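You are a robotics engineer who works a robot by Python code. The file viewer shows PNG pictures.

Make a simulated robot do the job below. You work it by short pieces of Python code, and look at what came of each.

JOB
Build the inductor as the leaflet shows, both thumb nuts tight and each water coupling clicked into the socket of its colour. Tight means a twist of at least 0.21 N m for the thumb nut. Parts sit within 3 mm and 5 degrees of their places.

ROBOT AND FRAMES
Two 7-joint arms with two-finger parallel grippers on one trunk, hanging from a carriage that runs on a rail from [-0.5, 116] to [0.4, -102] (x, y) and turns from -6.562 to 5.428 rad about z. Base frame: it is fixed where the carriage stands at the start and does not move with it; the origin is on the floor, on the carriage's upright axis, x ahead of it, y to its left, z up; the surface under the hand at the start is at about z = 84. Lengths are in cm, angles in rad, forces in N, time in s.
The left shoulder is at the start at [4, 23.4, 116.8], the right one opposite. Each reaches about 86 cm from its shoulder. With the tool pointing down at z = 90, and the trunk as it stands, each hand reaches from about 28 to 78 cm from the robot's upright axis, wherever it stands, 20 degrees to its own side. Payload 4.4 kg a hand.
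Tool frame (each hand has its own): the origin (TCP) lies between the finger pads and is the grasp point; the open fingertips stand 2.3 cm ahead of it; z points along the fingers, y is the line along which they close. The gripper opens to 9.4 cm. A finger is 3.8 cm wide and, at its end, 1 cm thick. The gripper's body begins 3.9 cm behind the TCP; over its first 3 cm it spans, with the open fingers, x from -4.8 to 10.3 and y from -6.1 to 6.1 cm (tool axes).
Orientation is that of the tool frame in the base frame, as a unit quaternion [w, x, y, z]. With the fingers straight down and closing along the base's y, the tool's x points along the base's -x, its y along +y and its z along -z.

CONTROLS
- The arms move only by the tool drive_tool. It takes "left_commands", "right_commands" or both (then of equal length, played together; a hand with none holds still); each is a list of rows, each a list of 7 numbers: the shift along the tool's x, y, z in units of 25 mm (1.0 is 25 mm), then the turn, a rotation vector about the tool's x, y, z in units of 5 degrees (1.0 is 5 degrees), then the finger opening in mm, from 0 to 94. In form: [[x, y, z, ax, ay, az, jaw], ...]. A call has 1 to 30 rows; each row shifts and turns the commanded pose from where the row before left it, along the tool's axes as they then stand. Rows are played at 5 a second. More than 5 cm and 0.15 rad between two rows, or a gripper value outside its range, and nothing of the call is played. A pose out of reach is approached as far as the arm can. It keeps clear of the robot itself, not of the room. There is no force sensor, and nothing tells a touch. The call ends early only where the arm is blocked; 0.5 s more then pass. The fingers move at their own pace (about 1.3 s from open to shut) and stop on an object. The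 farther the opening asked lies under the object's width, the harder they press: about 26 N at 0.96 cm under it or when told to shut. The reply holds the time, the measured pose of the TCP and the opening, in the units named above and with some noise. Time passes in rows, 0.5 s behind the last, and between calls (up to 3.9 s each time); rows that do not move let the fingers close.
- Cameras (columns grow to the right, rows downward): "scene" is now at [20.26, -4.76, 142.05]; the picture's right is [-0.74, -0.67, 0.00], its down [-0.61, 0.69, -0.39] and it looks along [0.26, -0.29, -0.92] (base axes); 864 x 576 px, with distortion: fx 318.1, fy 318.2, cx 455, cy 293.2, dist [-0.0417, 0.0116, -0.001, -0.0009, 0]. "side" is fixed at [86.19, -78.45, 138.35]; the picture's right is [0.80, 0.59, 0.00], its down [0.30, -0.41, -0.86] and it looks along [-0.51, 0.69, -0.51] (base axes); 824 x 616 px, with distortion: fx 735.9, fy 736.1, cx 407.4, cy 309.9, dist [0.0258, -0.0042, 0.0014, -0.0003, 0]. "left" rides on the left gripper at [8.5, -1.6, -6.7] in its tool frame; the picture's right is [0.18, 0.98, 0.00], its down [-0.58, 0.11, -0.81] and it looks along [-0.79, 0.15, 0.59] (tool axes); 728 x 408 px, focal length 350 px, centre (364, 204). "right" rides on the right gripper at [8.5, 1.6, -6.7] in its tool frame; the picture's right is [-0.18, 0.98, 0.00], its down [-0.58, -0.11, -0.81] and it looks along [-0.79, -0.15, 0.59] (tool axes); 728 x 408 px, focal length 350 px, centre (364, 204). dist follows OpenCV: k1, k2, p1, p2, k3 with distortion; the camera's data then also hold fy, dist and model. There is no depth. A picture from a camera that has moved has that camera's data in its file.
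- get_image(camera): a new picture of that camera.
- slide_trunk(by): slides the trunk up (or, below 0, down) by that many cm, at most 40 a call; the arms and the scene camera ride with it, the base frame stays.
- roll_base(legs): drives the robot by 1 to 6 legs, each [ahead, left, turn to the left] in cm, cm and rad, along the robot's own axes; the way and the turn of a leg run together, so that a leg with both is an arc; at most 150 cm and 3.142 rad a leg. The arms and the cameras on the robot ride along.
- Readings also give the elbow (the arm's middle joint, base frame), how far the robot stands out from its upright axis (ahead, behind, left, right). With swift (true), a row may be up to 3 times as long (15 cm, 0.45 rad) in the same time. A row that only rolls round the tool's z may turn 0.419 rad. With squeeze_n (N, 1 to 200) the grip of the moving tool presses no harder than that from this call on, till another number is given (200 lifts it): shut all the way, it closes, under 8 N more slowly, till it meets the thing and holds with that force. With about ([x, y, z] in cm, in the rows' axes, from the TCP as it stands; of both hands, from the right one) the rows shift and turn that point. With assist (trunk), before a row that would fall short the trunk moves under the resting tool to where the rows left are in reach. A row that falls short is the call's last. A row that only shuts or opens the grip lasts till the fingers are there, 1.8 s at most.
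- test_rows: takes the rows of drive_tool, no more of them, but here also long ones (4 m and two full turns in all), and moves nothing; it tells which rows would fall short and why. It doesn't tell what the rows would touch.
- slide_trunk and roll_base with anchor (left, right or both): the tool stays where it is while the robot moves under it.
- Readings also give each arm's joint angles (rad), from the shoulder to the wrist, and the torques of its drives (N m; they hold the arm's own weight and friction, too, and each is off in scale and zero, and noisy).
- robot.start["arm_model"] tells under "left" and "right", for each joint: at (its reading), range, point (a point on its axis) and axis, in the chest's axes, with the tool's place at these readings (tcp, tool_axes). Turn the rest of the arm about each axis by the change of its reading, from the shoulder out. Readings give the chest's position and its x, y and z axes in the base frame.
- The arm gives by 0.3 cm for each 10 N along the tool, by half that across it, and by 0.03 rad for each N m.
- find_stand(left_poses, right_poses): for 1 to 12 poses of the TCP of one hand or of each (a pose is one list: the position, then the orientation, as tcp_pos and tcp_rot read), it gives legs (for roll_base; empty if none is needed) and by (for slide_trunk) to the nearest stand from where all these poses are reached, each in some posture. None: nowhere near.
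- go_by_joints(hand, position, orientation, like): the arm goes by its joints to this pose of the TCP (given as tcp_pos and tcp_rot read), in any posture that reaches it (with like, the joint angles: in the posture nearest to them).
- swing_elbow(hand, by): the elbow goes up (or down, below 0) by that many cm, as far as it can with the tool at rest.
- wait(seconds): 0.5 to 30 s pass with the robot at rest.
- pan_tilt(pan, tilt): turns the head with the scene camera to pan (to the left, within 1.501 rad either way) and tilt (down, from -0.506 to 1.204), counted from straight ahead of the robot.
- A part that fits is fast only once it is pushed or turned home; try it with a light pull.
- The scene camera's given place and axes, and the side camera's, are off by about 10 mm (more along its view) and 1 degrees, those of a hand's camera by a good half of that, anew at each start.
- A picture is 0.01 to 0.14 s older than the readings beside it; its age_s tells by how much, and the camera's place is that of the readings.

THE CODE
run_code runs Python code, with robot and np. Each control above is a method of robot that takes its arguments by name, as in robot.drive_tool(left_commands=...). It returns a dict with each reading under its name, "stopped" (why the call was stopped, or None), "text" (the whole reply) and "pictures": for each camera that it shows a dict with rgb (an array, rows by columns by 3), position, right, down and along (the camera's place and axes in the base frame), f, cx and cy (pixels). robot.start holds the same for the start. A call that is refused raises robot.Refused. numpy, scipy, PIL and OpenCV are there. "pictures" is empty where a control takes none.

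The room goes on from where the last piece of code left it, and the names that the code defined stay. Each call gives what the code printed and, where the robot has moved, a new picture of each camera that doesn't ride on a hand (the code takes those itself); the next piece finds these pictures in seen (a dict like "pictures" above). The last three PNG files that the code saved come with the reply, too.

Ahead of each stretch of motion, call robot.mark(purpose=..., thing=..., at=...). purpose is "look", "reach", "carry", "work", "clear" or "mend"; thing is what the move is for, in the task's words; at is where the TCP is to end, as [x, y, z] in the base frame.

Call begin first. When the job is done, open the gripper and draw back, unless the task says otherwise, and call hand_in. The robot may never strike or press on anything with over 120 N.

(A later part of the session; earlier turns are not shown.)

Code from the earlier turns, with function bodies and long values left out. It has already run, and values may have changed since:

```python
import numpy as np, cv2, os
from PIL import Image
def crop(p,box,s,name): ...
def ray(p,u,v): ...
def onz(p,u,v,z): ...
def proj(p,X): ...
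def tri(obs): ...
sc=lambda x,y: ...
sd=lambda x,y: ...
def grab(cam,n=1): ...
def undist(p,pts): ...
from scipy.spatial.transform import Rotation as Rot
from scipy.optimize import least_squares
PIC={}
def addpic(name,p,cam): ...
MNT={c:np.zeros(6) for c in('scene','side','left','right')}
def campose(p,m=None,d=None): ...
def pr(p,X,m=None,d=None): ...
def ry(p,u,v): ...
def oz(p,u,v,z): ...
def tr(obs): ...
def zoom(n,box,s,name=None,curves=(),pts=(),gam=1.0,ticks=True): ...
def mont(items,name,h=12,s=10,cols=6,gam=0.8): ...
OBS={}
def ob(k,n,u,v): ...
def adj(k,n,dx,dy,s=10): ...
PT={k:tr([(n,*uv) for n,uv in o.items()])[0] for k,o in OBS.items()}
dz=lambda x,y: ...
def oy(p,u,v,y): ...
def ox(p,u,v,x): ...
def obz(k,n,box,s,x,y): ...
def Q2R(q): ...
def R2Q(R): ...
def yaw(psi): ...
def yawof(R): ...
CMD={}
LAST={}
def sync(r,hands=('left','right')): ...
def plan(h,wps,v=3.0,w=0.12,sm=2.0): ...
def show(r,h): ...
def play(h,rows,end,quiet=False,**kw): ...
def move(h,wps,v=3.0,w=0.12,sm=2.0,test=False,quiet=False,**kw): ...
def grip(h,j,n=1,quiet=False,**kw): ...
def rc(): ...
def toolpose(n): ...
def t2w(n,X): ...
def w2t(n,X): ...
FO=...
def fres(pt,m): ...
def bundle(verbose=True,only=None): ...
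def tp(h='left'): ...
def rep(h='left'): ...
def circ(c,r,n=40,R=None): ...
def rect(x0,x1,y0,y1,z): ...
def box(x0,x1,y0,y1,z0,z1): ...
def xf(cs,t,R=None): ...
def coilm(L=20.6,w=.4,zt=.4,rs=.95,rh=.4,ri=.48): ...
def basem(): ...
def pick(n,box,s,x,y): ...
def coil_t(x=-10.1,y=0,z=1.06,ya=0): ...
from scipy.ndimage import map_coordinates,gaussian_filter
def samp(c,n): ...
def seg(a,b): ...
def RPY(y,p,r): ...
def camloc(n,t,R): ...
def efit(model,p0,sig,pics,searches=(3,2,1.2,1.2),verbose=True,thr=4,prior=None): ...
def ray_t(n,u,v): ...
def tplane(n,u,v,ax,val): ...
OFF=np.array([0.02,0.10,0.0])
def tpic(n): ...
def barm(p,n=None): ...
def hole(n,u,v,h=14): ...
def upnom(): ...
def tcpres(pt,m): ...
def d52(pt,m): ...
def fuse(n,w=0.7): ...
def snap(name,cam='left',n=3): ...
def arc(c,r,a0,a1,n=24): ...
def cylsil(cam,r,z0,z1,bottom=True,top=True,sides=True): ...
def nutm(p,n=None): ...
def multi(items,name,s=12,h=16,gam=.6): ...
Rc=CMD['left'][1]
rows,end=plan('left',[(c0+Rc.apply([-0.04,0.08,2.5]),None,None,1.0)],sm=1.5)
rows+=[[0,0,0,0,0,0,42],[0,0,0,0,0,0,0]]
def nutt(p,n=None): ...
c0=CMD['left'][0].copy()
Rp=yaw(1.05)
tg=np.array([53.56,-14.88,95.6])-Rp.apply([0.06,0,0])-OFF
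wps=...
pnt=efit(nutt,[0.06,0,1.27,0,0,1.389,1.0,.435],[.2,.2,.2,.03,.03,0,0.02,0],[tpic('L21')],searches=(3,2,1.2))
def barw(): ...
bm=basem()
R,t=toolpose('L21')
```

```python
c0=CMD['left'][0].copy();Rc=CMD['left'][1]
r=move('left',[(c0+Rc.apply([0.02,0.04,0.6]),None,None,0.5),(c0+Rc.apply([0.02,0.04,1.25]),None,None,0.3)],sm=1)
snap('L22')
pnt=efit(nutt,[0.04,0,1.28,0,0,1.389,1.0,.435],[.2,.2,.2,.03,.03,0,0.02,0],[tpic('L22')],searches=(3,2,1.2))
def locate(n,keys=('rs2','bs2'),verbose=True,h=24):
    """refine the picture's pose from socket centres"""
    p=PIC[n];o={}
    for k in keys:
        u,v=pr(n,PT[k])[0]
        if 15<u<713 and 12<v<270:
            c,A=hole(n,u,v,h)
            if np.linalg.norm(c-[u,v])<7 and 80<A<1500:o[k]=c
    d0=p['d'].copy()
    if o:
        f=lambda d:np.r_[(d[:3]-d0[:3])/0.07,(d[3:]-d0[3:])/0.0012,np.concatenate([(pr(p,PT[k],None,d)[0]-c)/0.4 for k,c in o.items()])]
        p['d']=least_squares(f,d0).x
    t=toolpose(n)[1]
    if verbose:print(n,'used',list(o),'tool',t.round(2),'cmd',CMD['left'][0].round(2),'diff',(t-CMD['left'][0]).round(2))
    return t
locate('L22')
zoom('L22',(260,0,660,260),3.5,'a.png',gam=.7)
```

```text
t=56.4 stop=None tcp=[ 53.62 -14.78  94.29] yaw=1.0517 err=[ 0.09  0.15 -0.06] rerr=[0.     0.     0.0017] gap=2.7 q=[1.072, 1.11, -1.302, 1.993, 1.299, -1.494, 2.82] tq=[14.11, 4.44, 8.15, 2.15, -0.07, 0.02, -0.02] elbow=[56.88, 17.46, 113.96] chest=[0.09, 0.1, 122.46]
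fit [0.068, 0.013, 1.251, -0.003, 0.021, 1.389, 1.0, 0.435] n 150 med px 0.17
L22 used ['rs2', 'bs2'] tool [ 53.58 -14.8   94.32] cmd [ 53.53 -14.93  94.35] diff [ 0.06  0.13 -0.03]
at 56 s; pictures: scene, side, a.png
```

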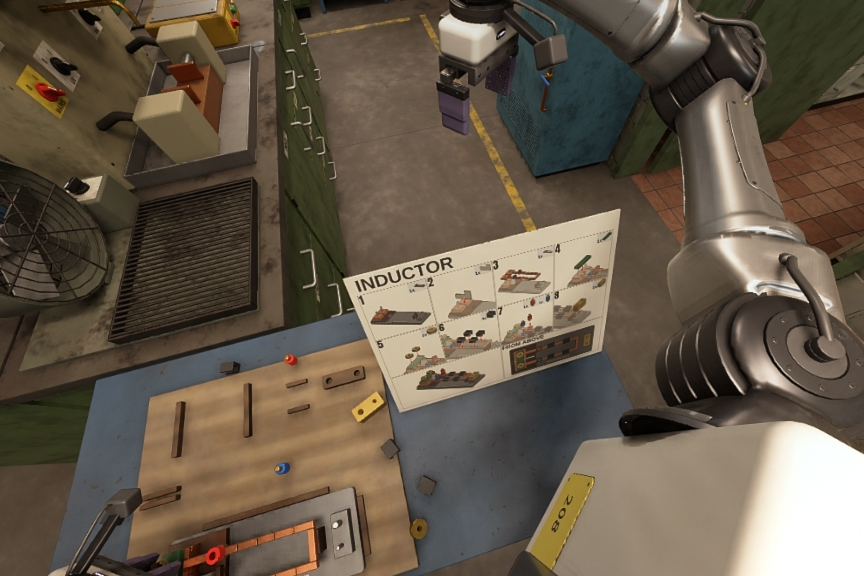

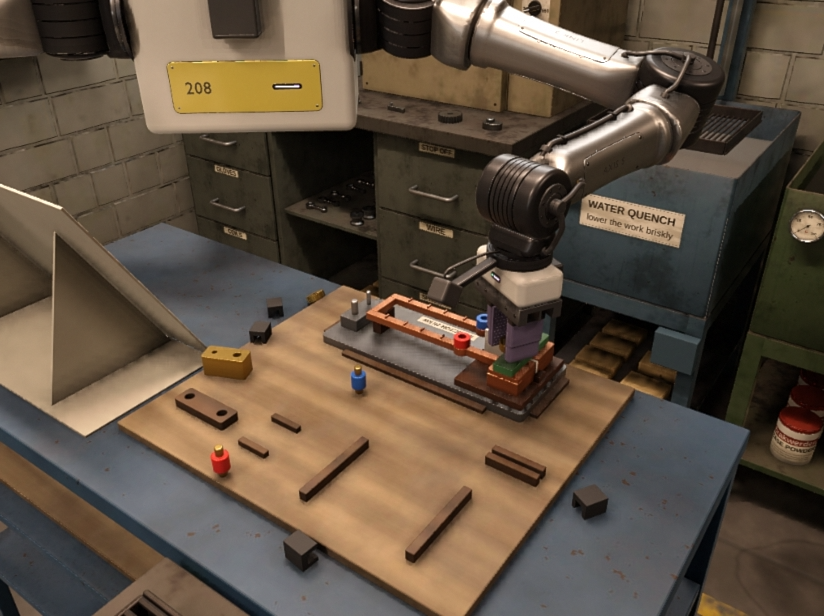

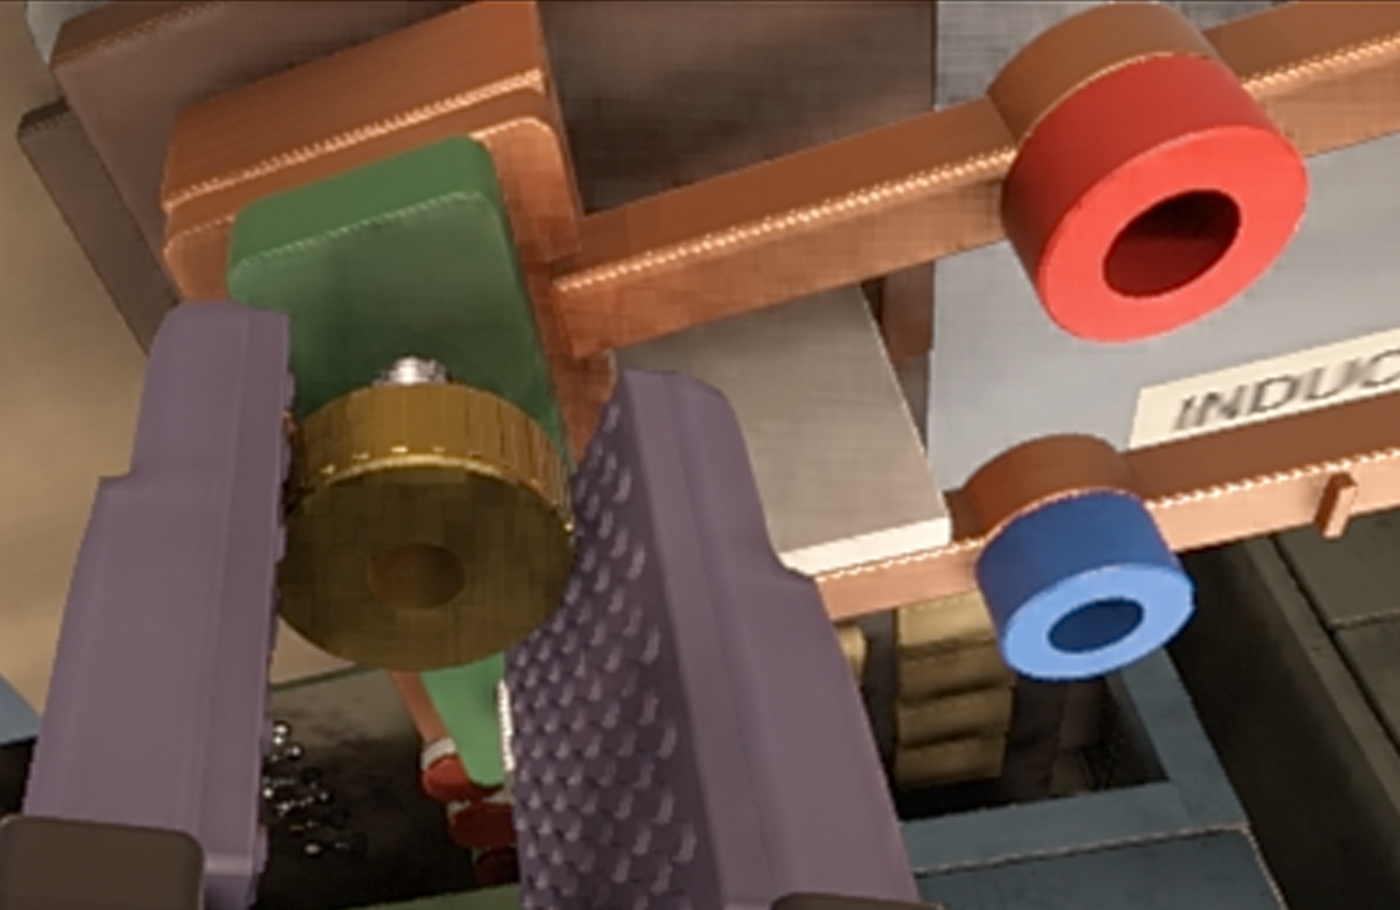

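```python
robot.mark(purpose="work",thing="thumb nut",at=[53.56,-14.88,93.2])
c0=CMD['left'][0].copy()
r=move('left',[(c0+[0,-0.02,-0.5],None,None,0.25)],sm=0.5)
snap('L23');locate('L23')
pnt=efit(nutt,[0.04,0,1.28,0,0,1.389,1.0,.435],[.2,.2,.2,.03,.03,0,0.02,0],[tpic('L23')],searches=(3,2,1.2))
zoom('L23',(260,0,660,260),3,'a.png',gam=.7)
```

```text
t=57.3 stop=None tcp=[ 53.63 -14.79  93.86] yaw=1.0517 err=[0.1  0.16 0.01] rerr=[ 0.0027 -0.0007  0.0017] gap=2.7 q=[1.063, 1.105, -1.304, 1.986, 1.29, -1.487, 2.819] tq=[14.33, 4.19, 7.43, 2.27, 0.02, 0.3, -0.04] elbow=[56.88, 17.58, 113.68] chest=[0.12, 0.14, 122.47]
L23 used ['rs2', 'bs2'] tool [ 53.65 -14.83  93.84] cmd [ 53.53 -14.95  93.85] diff [ 0.12  0.11 -0.01]
fit [0.029, 0.019, 1.284, -0.006, 0.021, 1.389, 1.011, 0.435] n 167 med px 0.15
at 57 s; pictures: scene, side, a.png
```

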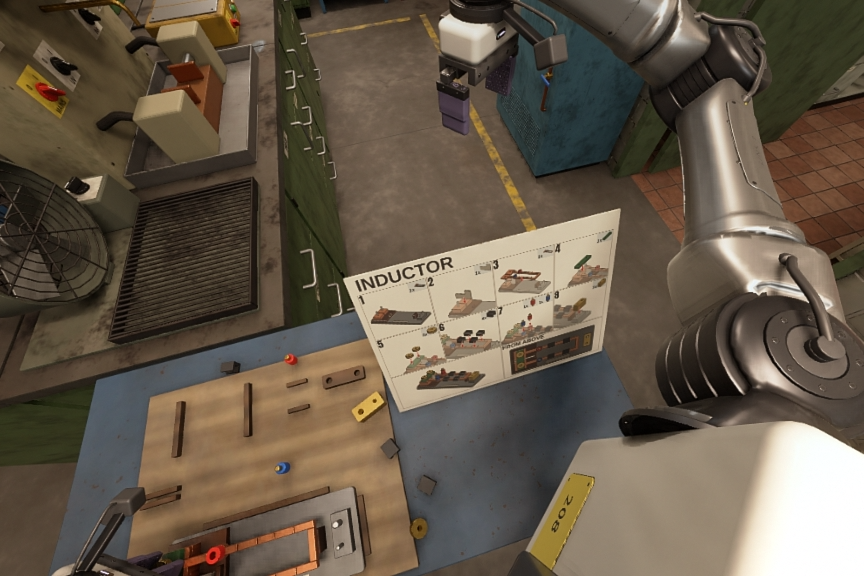

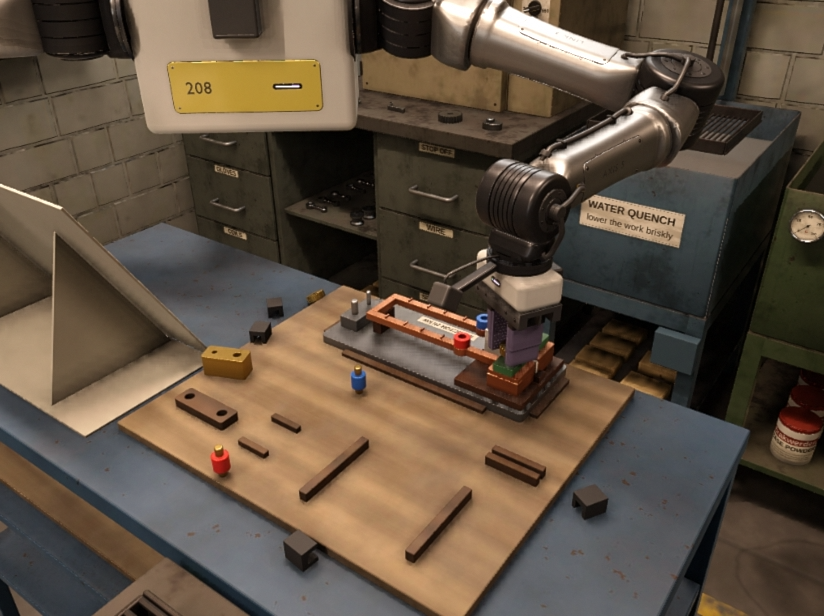

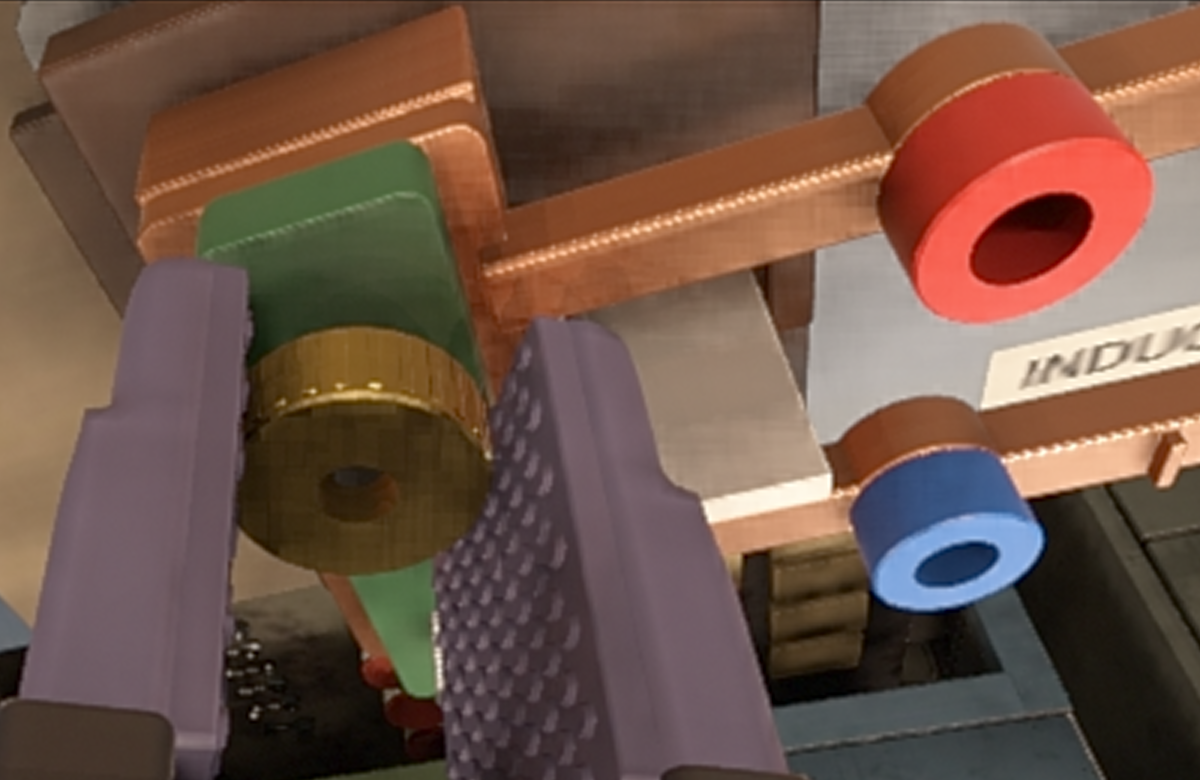

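```python
c0=CMD['left'][0].copy()
r=move('left',[(c0+[-0.03,0,-0.45],None,None,0.25)],sm=0.5)
snap('L24');locate('L24')
pnt=efit(nutt,[0.04,0,1.28,0,0,1.389,1.0,.435],[.2,.2,.2,.03,.03,0,0.02,0],[tpic('L24')],searches=(3,2,1.2))
zoom('L24',(260,0,660,260),3,'a.png',gam=.7)
```

```text
t=58.2 stop=None tcp=[ 53.63 -14.79  93.86] yaw=1.0517 err=[0.13 0.16 0.46] rerr=[0.     0.     0.0017] gap=2.7 q=[1.061, 1.105, -1.304, 1.988, 1.288, -1.485, 2.82] tq=[9.72, 3.32, 4.96, 0.25, -0.26, 0.61, -0.11] elbow=[56.81, 17.55, 113.82] chest=[0.08, -0.03, 122.53]
L24 used ['rs2', 'bs2'] tool [ 53.65 -14.83  93.84] cmd [ 53.5  -14.95  93.4 ] diff [0.16 0.11 0.44]
fit [0.027, 0.017, 1.286, -0.006, 0.021, 1.389, 1.011, 0.435] n 165 med px 0.16
at 58 s; pictures: scene, side, a.png
```

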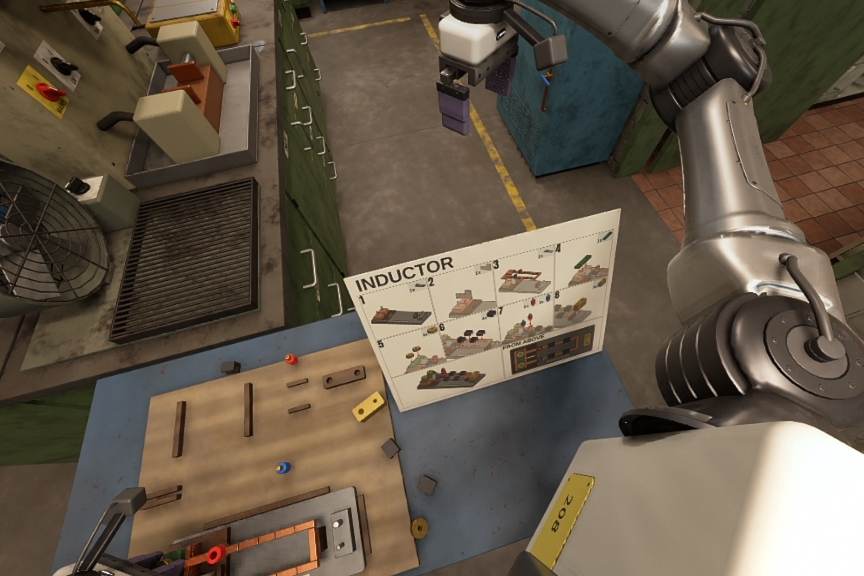

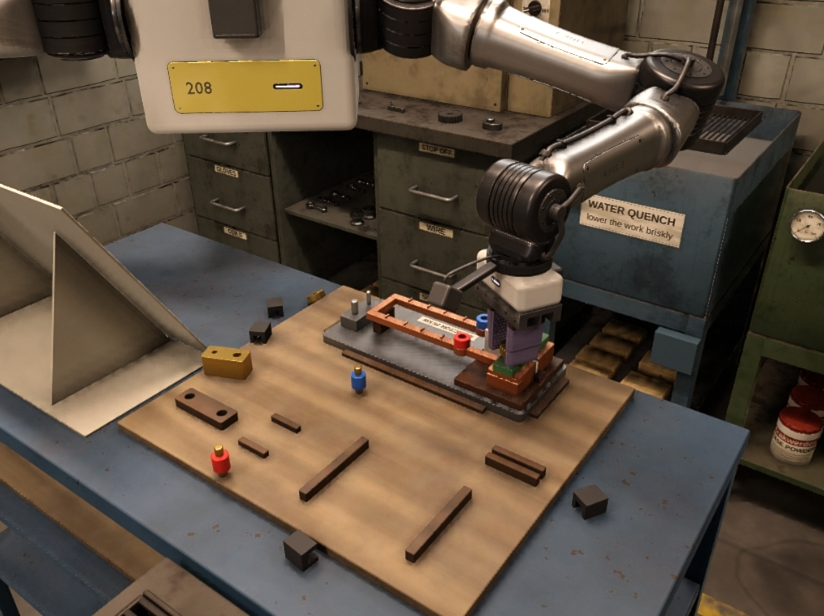

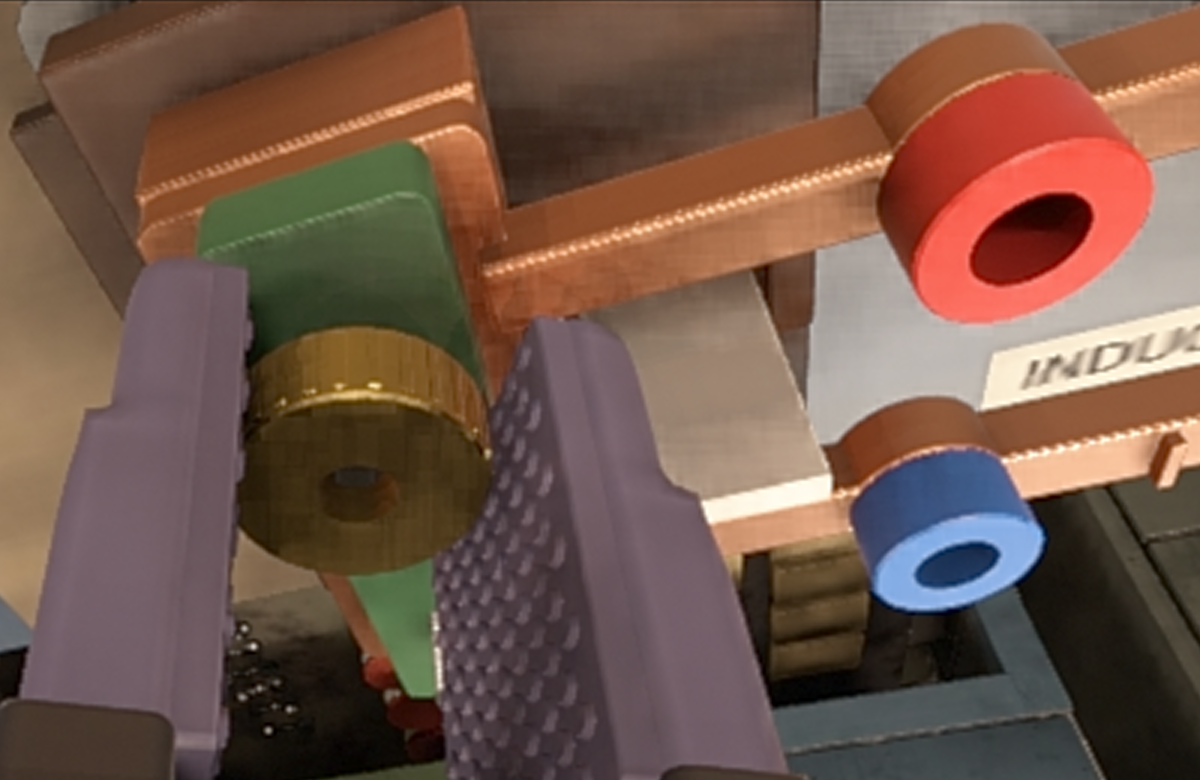

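```python
def rollrows(ang,jaw):
    n=int(np.ceil(abs(ang)/0.41+1));w=np.ones(n);w[0]=w[-1]=0.5;w=w/w.sum()*ang
    return [[0,0,0,0,0,float(a/np.radians(5)),float(jaw)] for a in w]
def seq(h,parts,quiet=False,**kw):
    """parts: ('m',dpos,jaw) world shift, ('r',angle,jaw) roll, ('g',jaw,n)"""
    p,R,j=CMD[h][0].copy(),CMD[h][1],CMD[h][2];rows=[]
    for q in parts:
        if q[0]=='m':j=q[2];rows.append([*map(float,R.inv().apply(q[1])/2.5),0,0,0,float(j)]);p=p+np.array(q[1])
        elif q[0]=='r':j=q[2];rows+=rollrows(q[1],j);R=R*Rot.from_euler('z',q[1])
        elif q[0]=='g':j=q[1];rows+=[[0,0,0,0,0,0,float(j)]]*q[2]
    return play(h,rows,[p,R,j],quiet,**kw)
r=seq('left',[('m',[0.05,0,0.17],0),('r',5.62,0)],squeeze_n=16)
snap('L25');locate('L25')
pnt=efit(nutt,[0.04,0,1.28,0,0,1.389,1.0,.435],[.2,.2,.2,.03,.03,0,0.02,0],[tpic('L25')],searches=(3,2,1.2))
zoom('L25',(260,0,660,260),3,'a.png',gam=.7)
```

```text
t=61.9 stop=None tcp=[ 53.54 -14.8   93.73] yaw=1.7124 err=[-0.01  0.15  0.16] rerr=[-0.0013 -0.0015 -0.0008] gap=2.69 q=[1.319, 1.117, -1.63, 1.986, 1.351, -1.356, -2.77] tq=[13.23, 3.29, 7.4, 1.3, -0.22, 0.35, -0.07] elbow=[57.6, 16.65, 117.35] chest=[0.04, -0.04, 122.52]
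L25 used ['rs2'] tool [ 53.55 -14.83  93.68] cmd [ 53.55 -14.95  93.57] diff [0.01 0.11 0.11]
fit [0.036, 0.003, 1.236, -0.011, 0.019, 1.389, 1.008, 0.435] n 171 med px 0.14
at 62 s; pictures: scene, side, a.png
```

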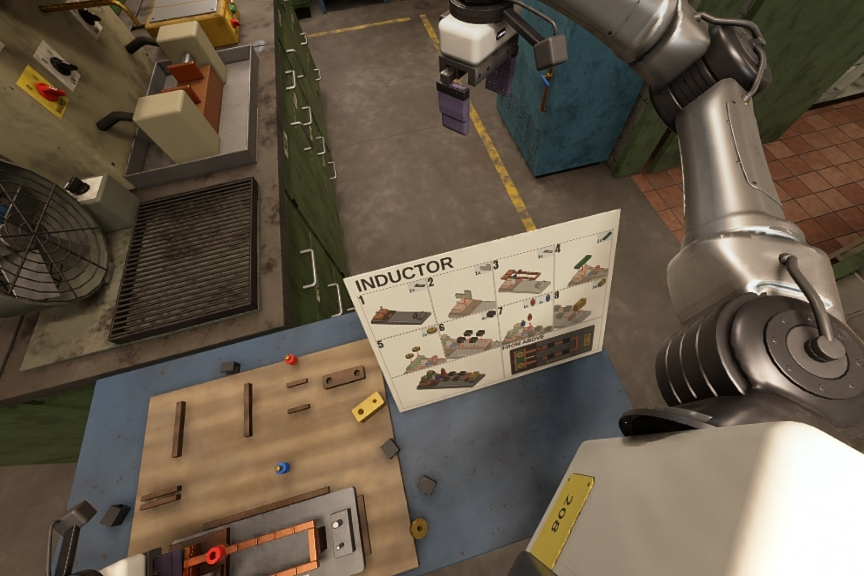

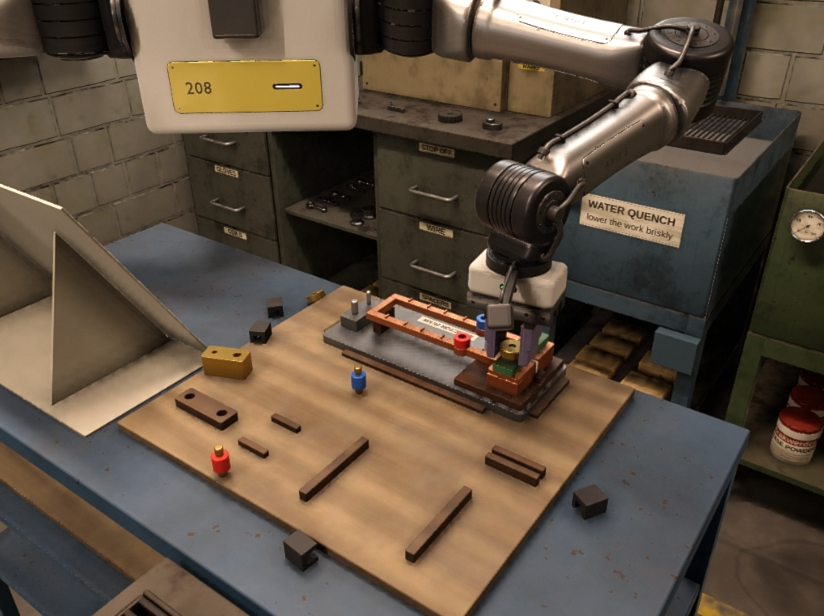

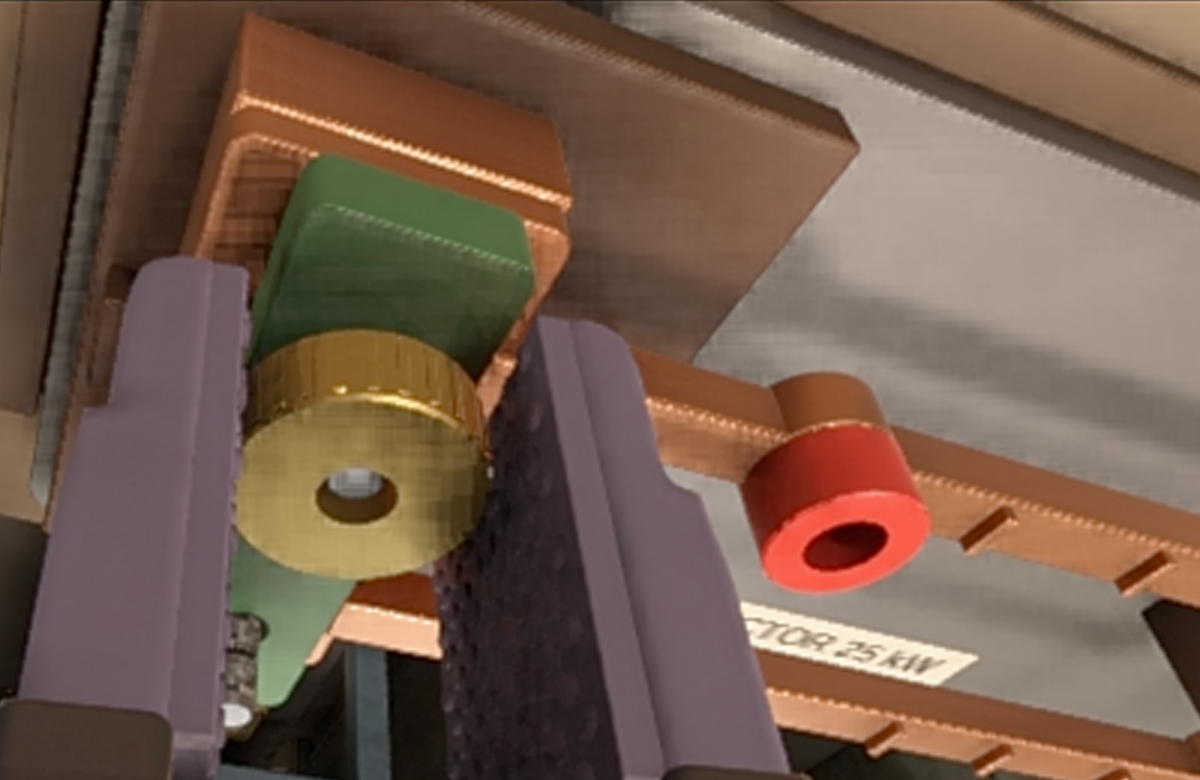

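```python
NS=[0]
def nutstate(tag):
    n=f'N{tag}';snap(n);t=locate(n,verbose=False)
    q=efit(nutt,[0.03,0,1.26,0,0,1.389,1.0,.435],[.2,.2,.2,.01,.01,0,0.02,0],[tpic(n)],searches=(4,2,1.2),verbose=False)
    R=Q2R(LAST['left_tcp_rot']);e=(R*CMD['left'][1].inv()).as_rotvec()[2]
    X=t2w(n,q[:3]);print(n,'nut',X.round(2),'in tool',q[:3].round(2),'tool-cmd',(t-CMD['left'][0]).round(2),'tq7',LAST['left_joint torques'][6],'yaw lag',round(e,4),'q7',LAST['left_joint angles'][6],'gap',LAST['left_finger_gap'],'t',LAST['time_s'])
    return X,LAST['left_joint torques'][6],e
def cycle(ztop,ang=5.62,back=5.62,sq=13):
    z=CMD['left'][0][2];zt=ztop+1.28-0.06;zu=94.25
    r=seq('left',[('g',34,1),('m',[0,0,zu-z],34),('r',-back,34),('m',[0,0,zt-zu],34),('g',34,1),('g',0,1)],quiet=True,squeeze_n=sq)
    if r['stopped']:return r
    return seq('left',[('r',ang,0)],quiet=True)
zt=92.45
for i in range(3):
    r=cycle(zt)
    X,tq,e=nutstate(f'1_{i}')
    if r['stopped'] or abs(tq)>0.2 or zt-X[2]<0.03:break
    zt=X[2]
zoom(f'N1_{i}',(260,0,660,260),3,'a.png',gam=.7);snap('Dn','side',4);zoom('Dn',(470,300,570,400),9,'b.png',gam=.7)
```

```text
N1_0 nut [ 53.55 -14.86  92.32] in tool [-0.09  0.    1.23] tool-cmd [ 0.02 -0.   -0.12] tq7 0.05 yaw lag -0.0051 q7 -2.772 gap 2.68 t 70.8
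N1_1 nut [ 53.59 -14.95  92.28] in tool [ 0.07 -0.01  1.09] tool-cmd [ 0.03  0.06 -0.17] tq7 -0.02 yaw lag -0.0023 q7 -2.772 gap 2.7 t 80.2
N1_2 nut [ 53.63 -15.01  92.19] in tool [ 0.08 -0.01  1.22] tool-cmd [ 0.06  0.02 -0.09] tq7 -0.02 yaw lag -0.0023 q7 -2.772 gap 2.75 t 89.2
at 89 s; pictures: scene, side, a.png, b.png
```

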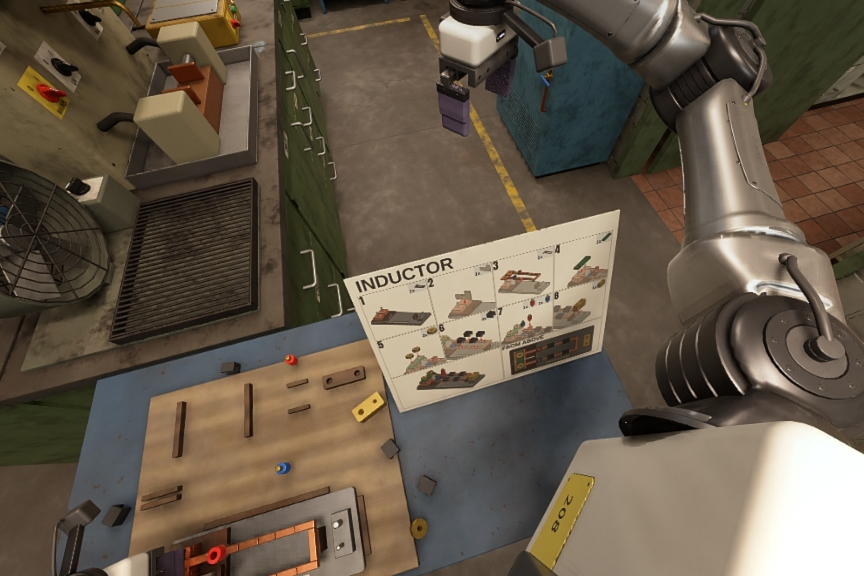

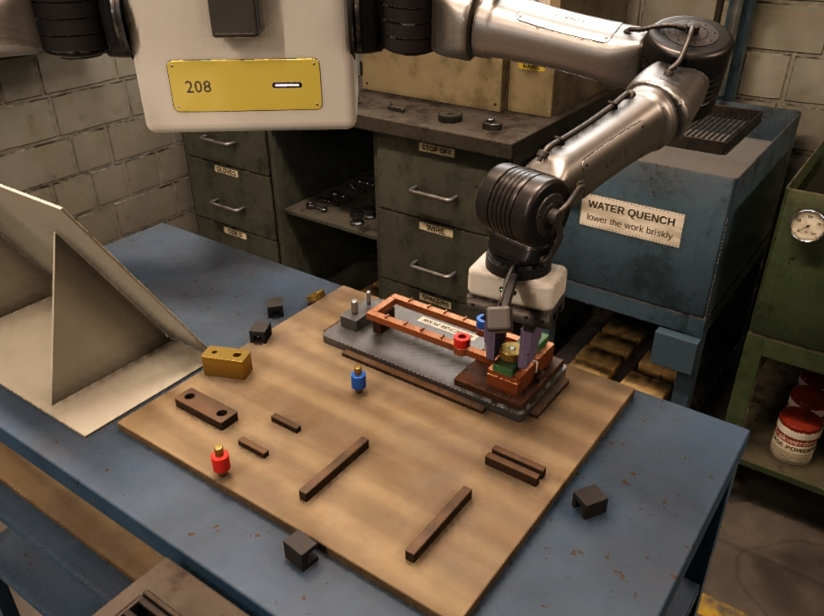

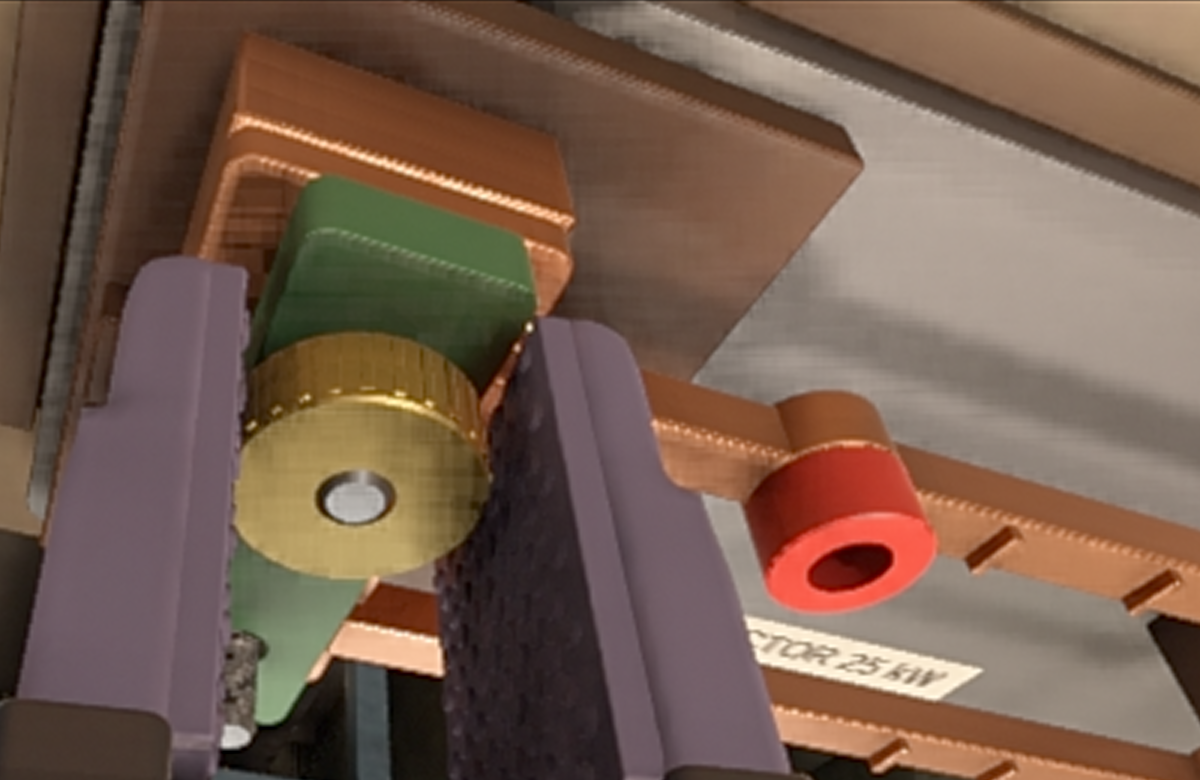

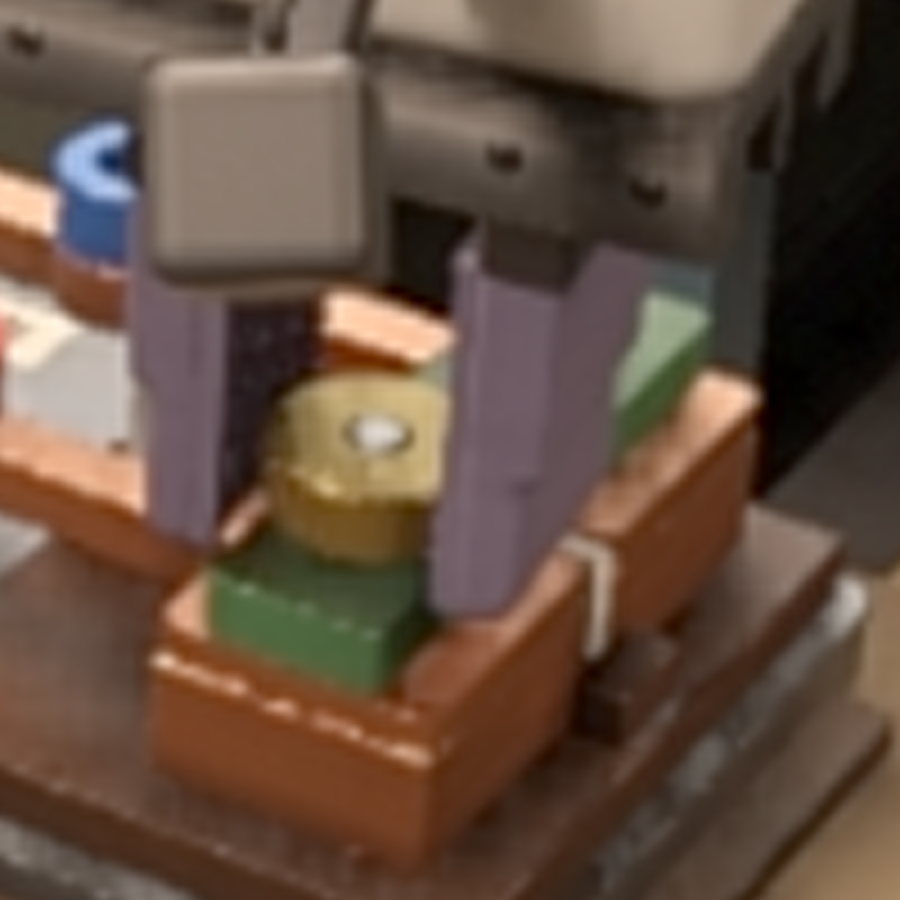

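```python
def protr(n):
    q=efit(nutt,[0.03,0,1.22,0,0,1.389,1.0,.435],[.2,.2,.2,.01,.01,0,0.02,0],[n+'t'],searches=(4,2,1.2),verbose=False)
    best=None
    for h0 in(-.3,-.1,.1,.3,.5):
        m=lambda p,n_=None:[circ((q[0]+p[1],q[1]+p[2],q[2]-p[0]),0.265)]
        p=efit(m,[h0,0,0],[.3,.005,.02],[n+'t'],searches=(2,1.2),verbose=False)
        uv=pr(n+'t',circ((q[0]+p[1],q[1]+p[2],q[2]-p[0]),0.18));v=map_coordinates(PIC[n]['rgbf'][...,2],[uv[:,1]-.5,uv[:,0]-.5],order=1)
        sc_=v.mean()-2*v.std()
        if best is None or sc_>best[0]:best=(sc_,p[0])
    return best[1]
print([round(protr(n),2) for n in('L25','N1_0','N1_1','N1_2')])
zt=92.14
for i in range(3,6):
    r=cycle(zt)
    X,tq,e=nutstate(f'1_{i}');h=protr(f'N1_{i}');print('protrusion',round(h,2))
    if r['stopped'] or abs(tq)>0.15 or e>0.003:break
    zt-=0.11
zoom(f'N1_{i}',(260,0,660,260),3,'a.png',gam=.7);snap('Dn','side',4);zoom('Dn',(470,300,570,400),9,'b.png',gam=.7)
```

```text
[np.float64(-0.24), np.float64(-0.13), np.float64(0.02), np.float64(0.07)]
N1_3 nut [ 53.64 -14.98  92.13] in tool [ 0.07 -0.01  1.25] tool-cmd [0.08 0.04 0.02] tq7 0.11 yaw lag -0.0051 q7 -2.772 gap 2.7 t 98.4
protrusion 0.13
N1_4 nut [ 53.54 -14.92  92.07] in tool [ 0.07 -0.    1.06] tool-cmd [-0.02  0.09 -0.12] tq7 -0.08 yaw lag -0.0036 q7 -2.768 gap 2.76 t 107.6
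protrusion 0.13
N1_5 nut [ 53.67 -14.95  92.04] in tool [ 0.09 -0.08  1.01] tool-cmd [ 0.04  0.07 -0.09] tq7 -0.19 yaw lag 0.002 q7 -2.761 gap 2.75 t 116.4
protrusion 0.14
at 116 s; pictures: scene, side, a.png, b.png
```

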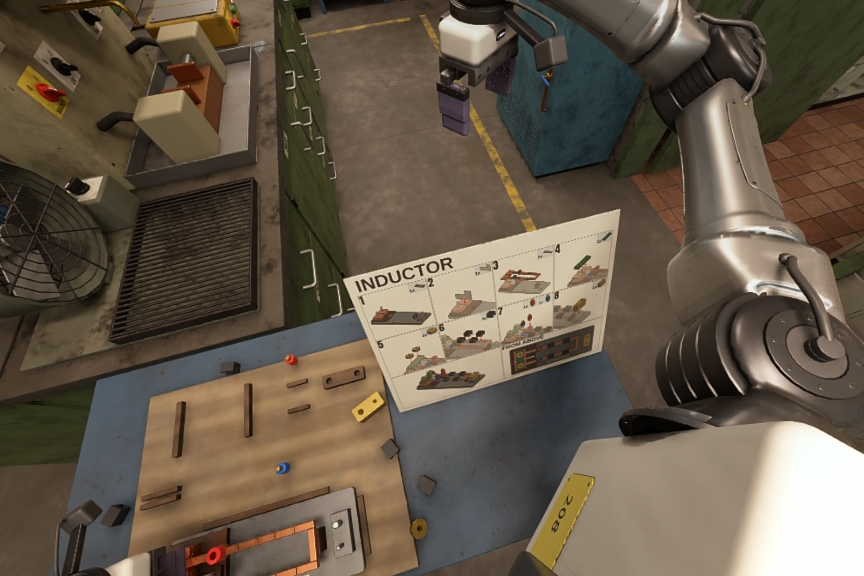

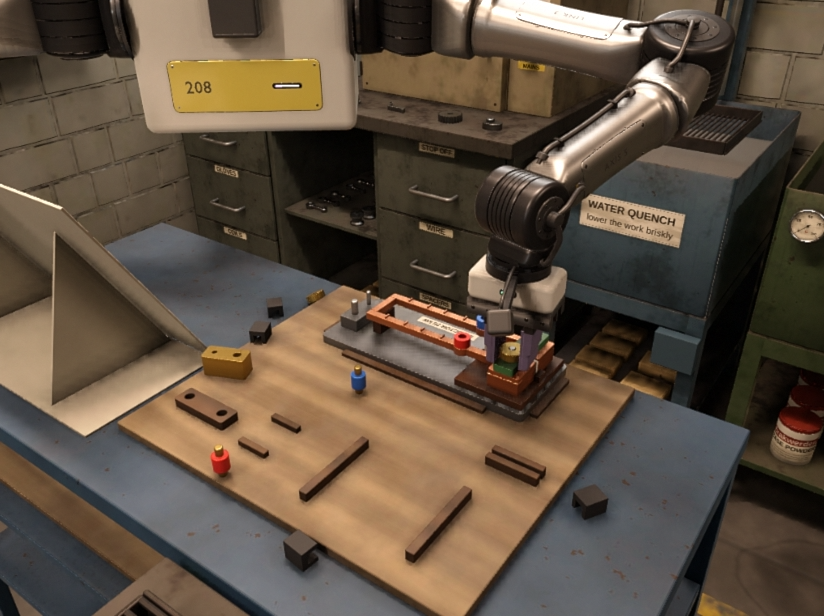

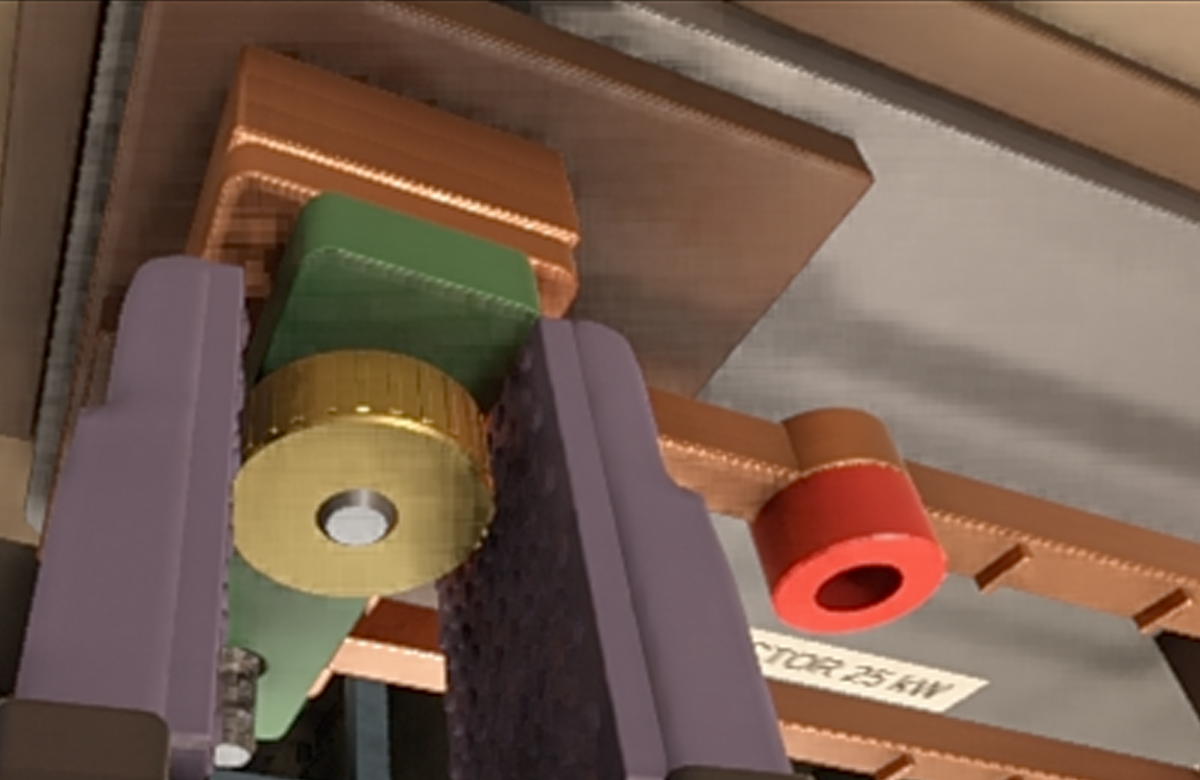

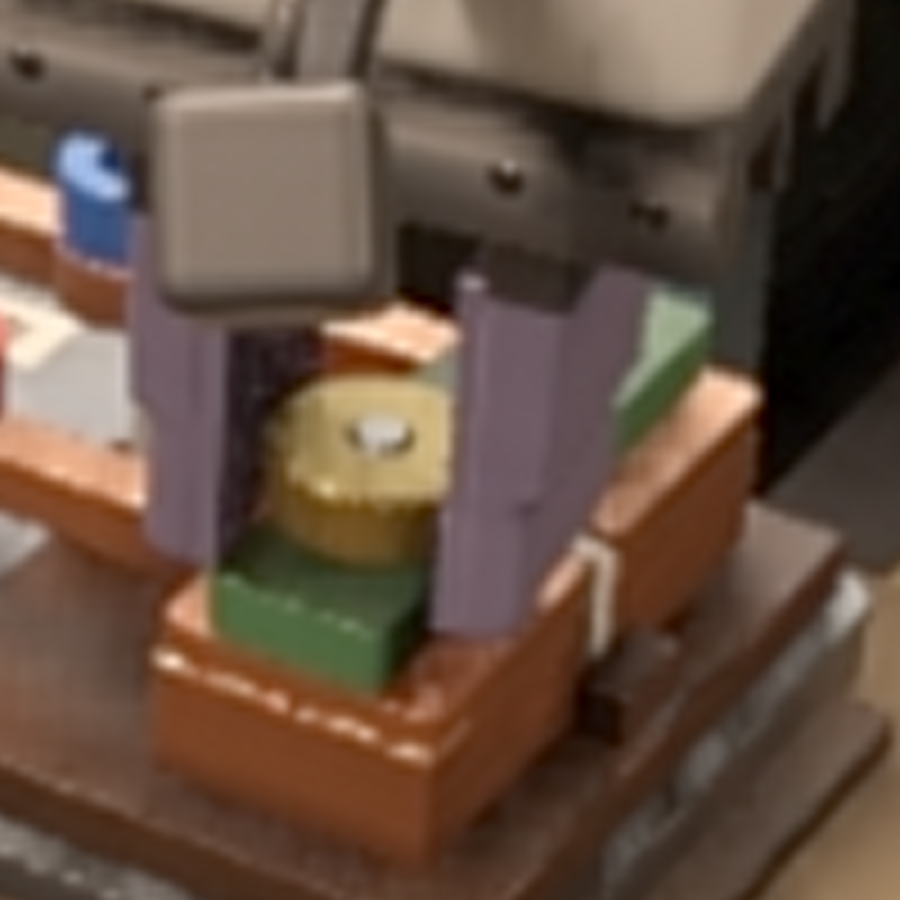

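```python
def twist(ang,n,**kw):
    p,R,j=CMD['left'];rows=[[0,0,0,0,0,0,0.0]]*kw.pop('pre',0)+[[0,0,0,0,0,float(ang/n/np.radians(5)),0.0]]*n
    r=play('left',rows,[p,R*Rot.from_euler('z',ang),0.0],True,**kw)
    e=(Q2R(r['left_tcp_rot'])*CMD['left'][1].inv()).as_rotvec()[2]
    print('twist',ang,'tq',r['left_joint torques'],'lag',round(e,4),'q',r['left_joint angles'],'gap',r['left_finger_gap'],r['stopped']);return r
r=twist(0.08,3,pre=2,squeeze_n=21)
snap('N1_6');tpic('N1_6')
def knurl(n):
    q=efit(nutt,[0.05,0,1.05,0,0,1.389,1.0,.435],[.2,.2,.2,.01,.01,0,0.02,0],[tpic(n)],searches=(4,2,1.2),verbose=False)
    a=np.linspace(-.9,.7,400);z=np.linspace(0.1,0.9,60);A,Z=np.meshgrid(a,z)
    X=np.stack([q[0]+1.4*np.cos(A),q[1]+1.4*np.sin(A),q[2]+Z],-1).reshape(-1,3);uv=pr(n+'t',X)
    return map_coordinates(PIC[n]['rgbf'].sum(-1),[uv[:,1]-.5,uv[:,0]-.5],order=3).reshape(A.shape)
k=np.vstack([knurl(n) for n in('N1_3','N1_4','N1_5','N1_6')]);k=k/gaussian_filter(k,(0.1,25))
Image.fromarray(np.clip(128+(k-1)*500,0,255).astype(np.uint8)).resize((1200,480)).save('a.png')
```

```text
twist 0.08 tq [15.01, 1.98, 7.58, 2.17, 0.15, 0.04, -0.22] lag 0.0027 q [1.379, 1.11, -1.724, 1.977, 1.358, -1.309, -2.84] gap 2.68 None
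at 118 s; pictures: scene, side, a.png
```

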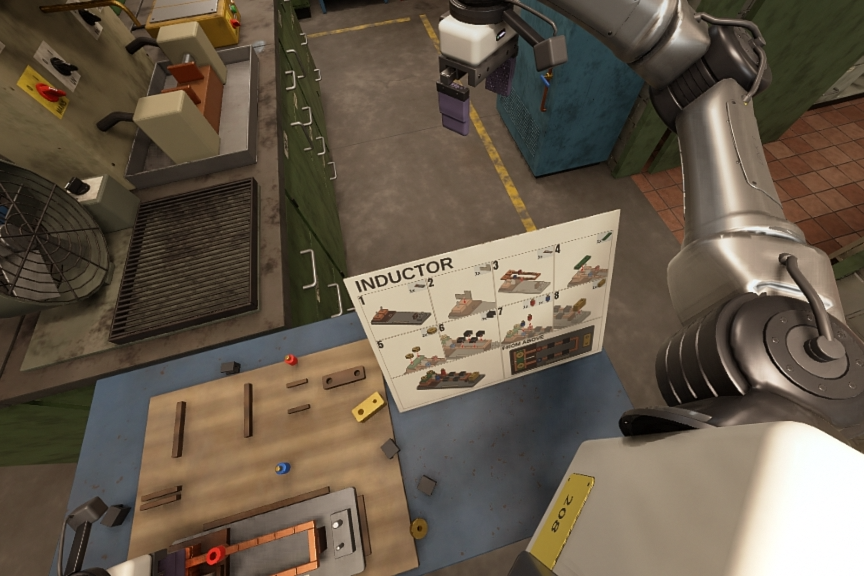

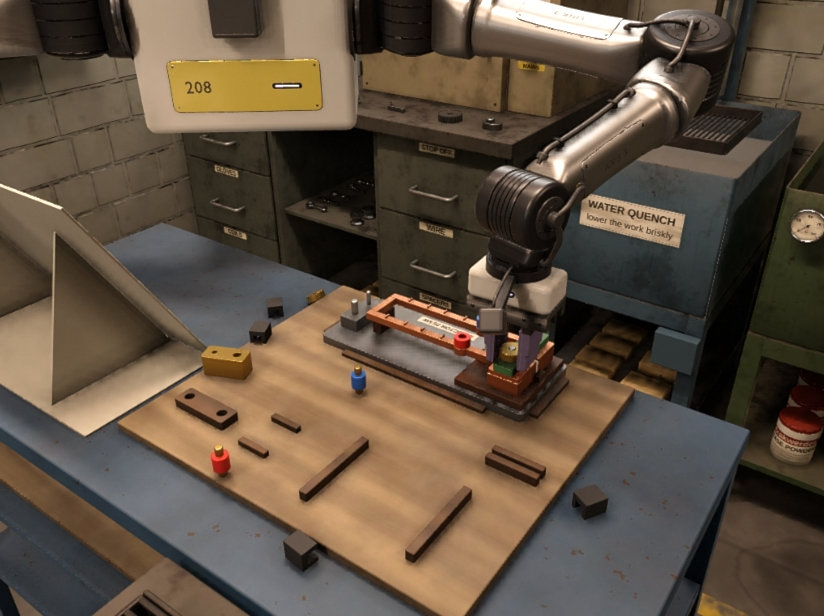

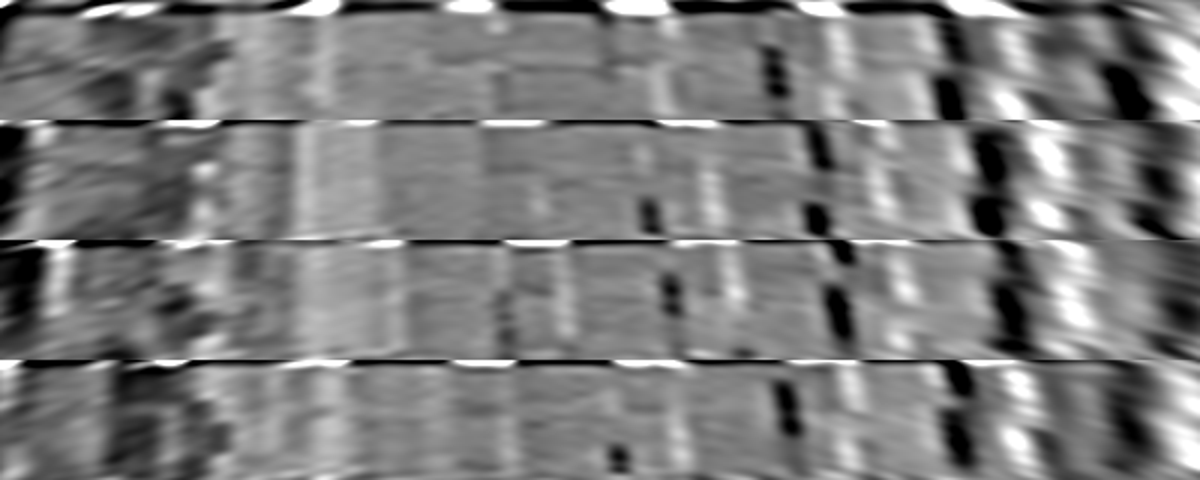

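```python
def kshow(ns,name='a.png'):
    k=np.vstack([knurl(n) for n in ns]);k=k/gaussian_filter(k,(0.1,25))
    Image.fromarray(np.clip(128+(k-1)*500,0,255).astype(np.uint8)).resize((1200,100*len(ns))).save(name)
r=twist(0.1,4,pre=2,squeeze_n=200)
snap('N1_7');kshow(['N1_5','N1_6','N1_7'])
```

```text
twist 0.1 tq [15.16, 1.58, 7.96, 1.06, -0.11, -0.17, -0.24] lag 0.0037 q [1.381, 1.11, -1.726, 1.977, 1.358, -1.309, -2.939] gap 2.64 None
at 119 s; pictures: scene, side, a.png
```

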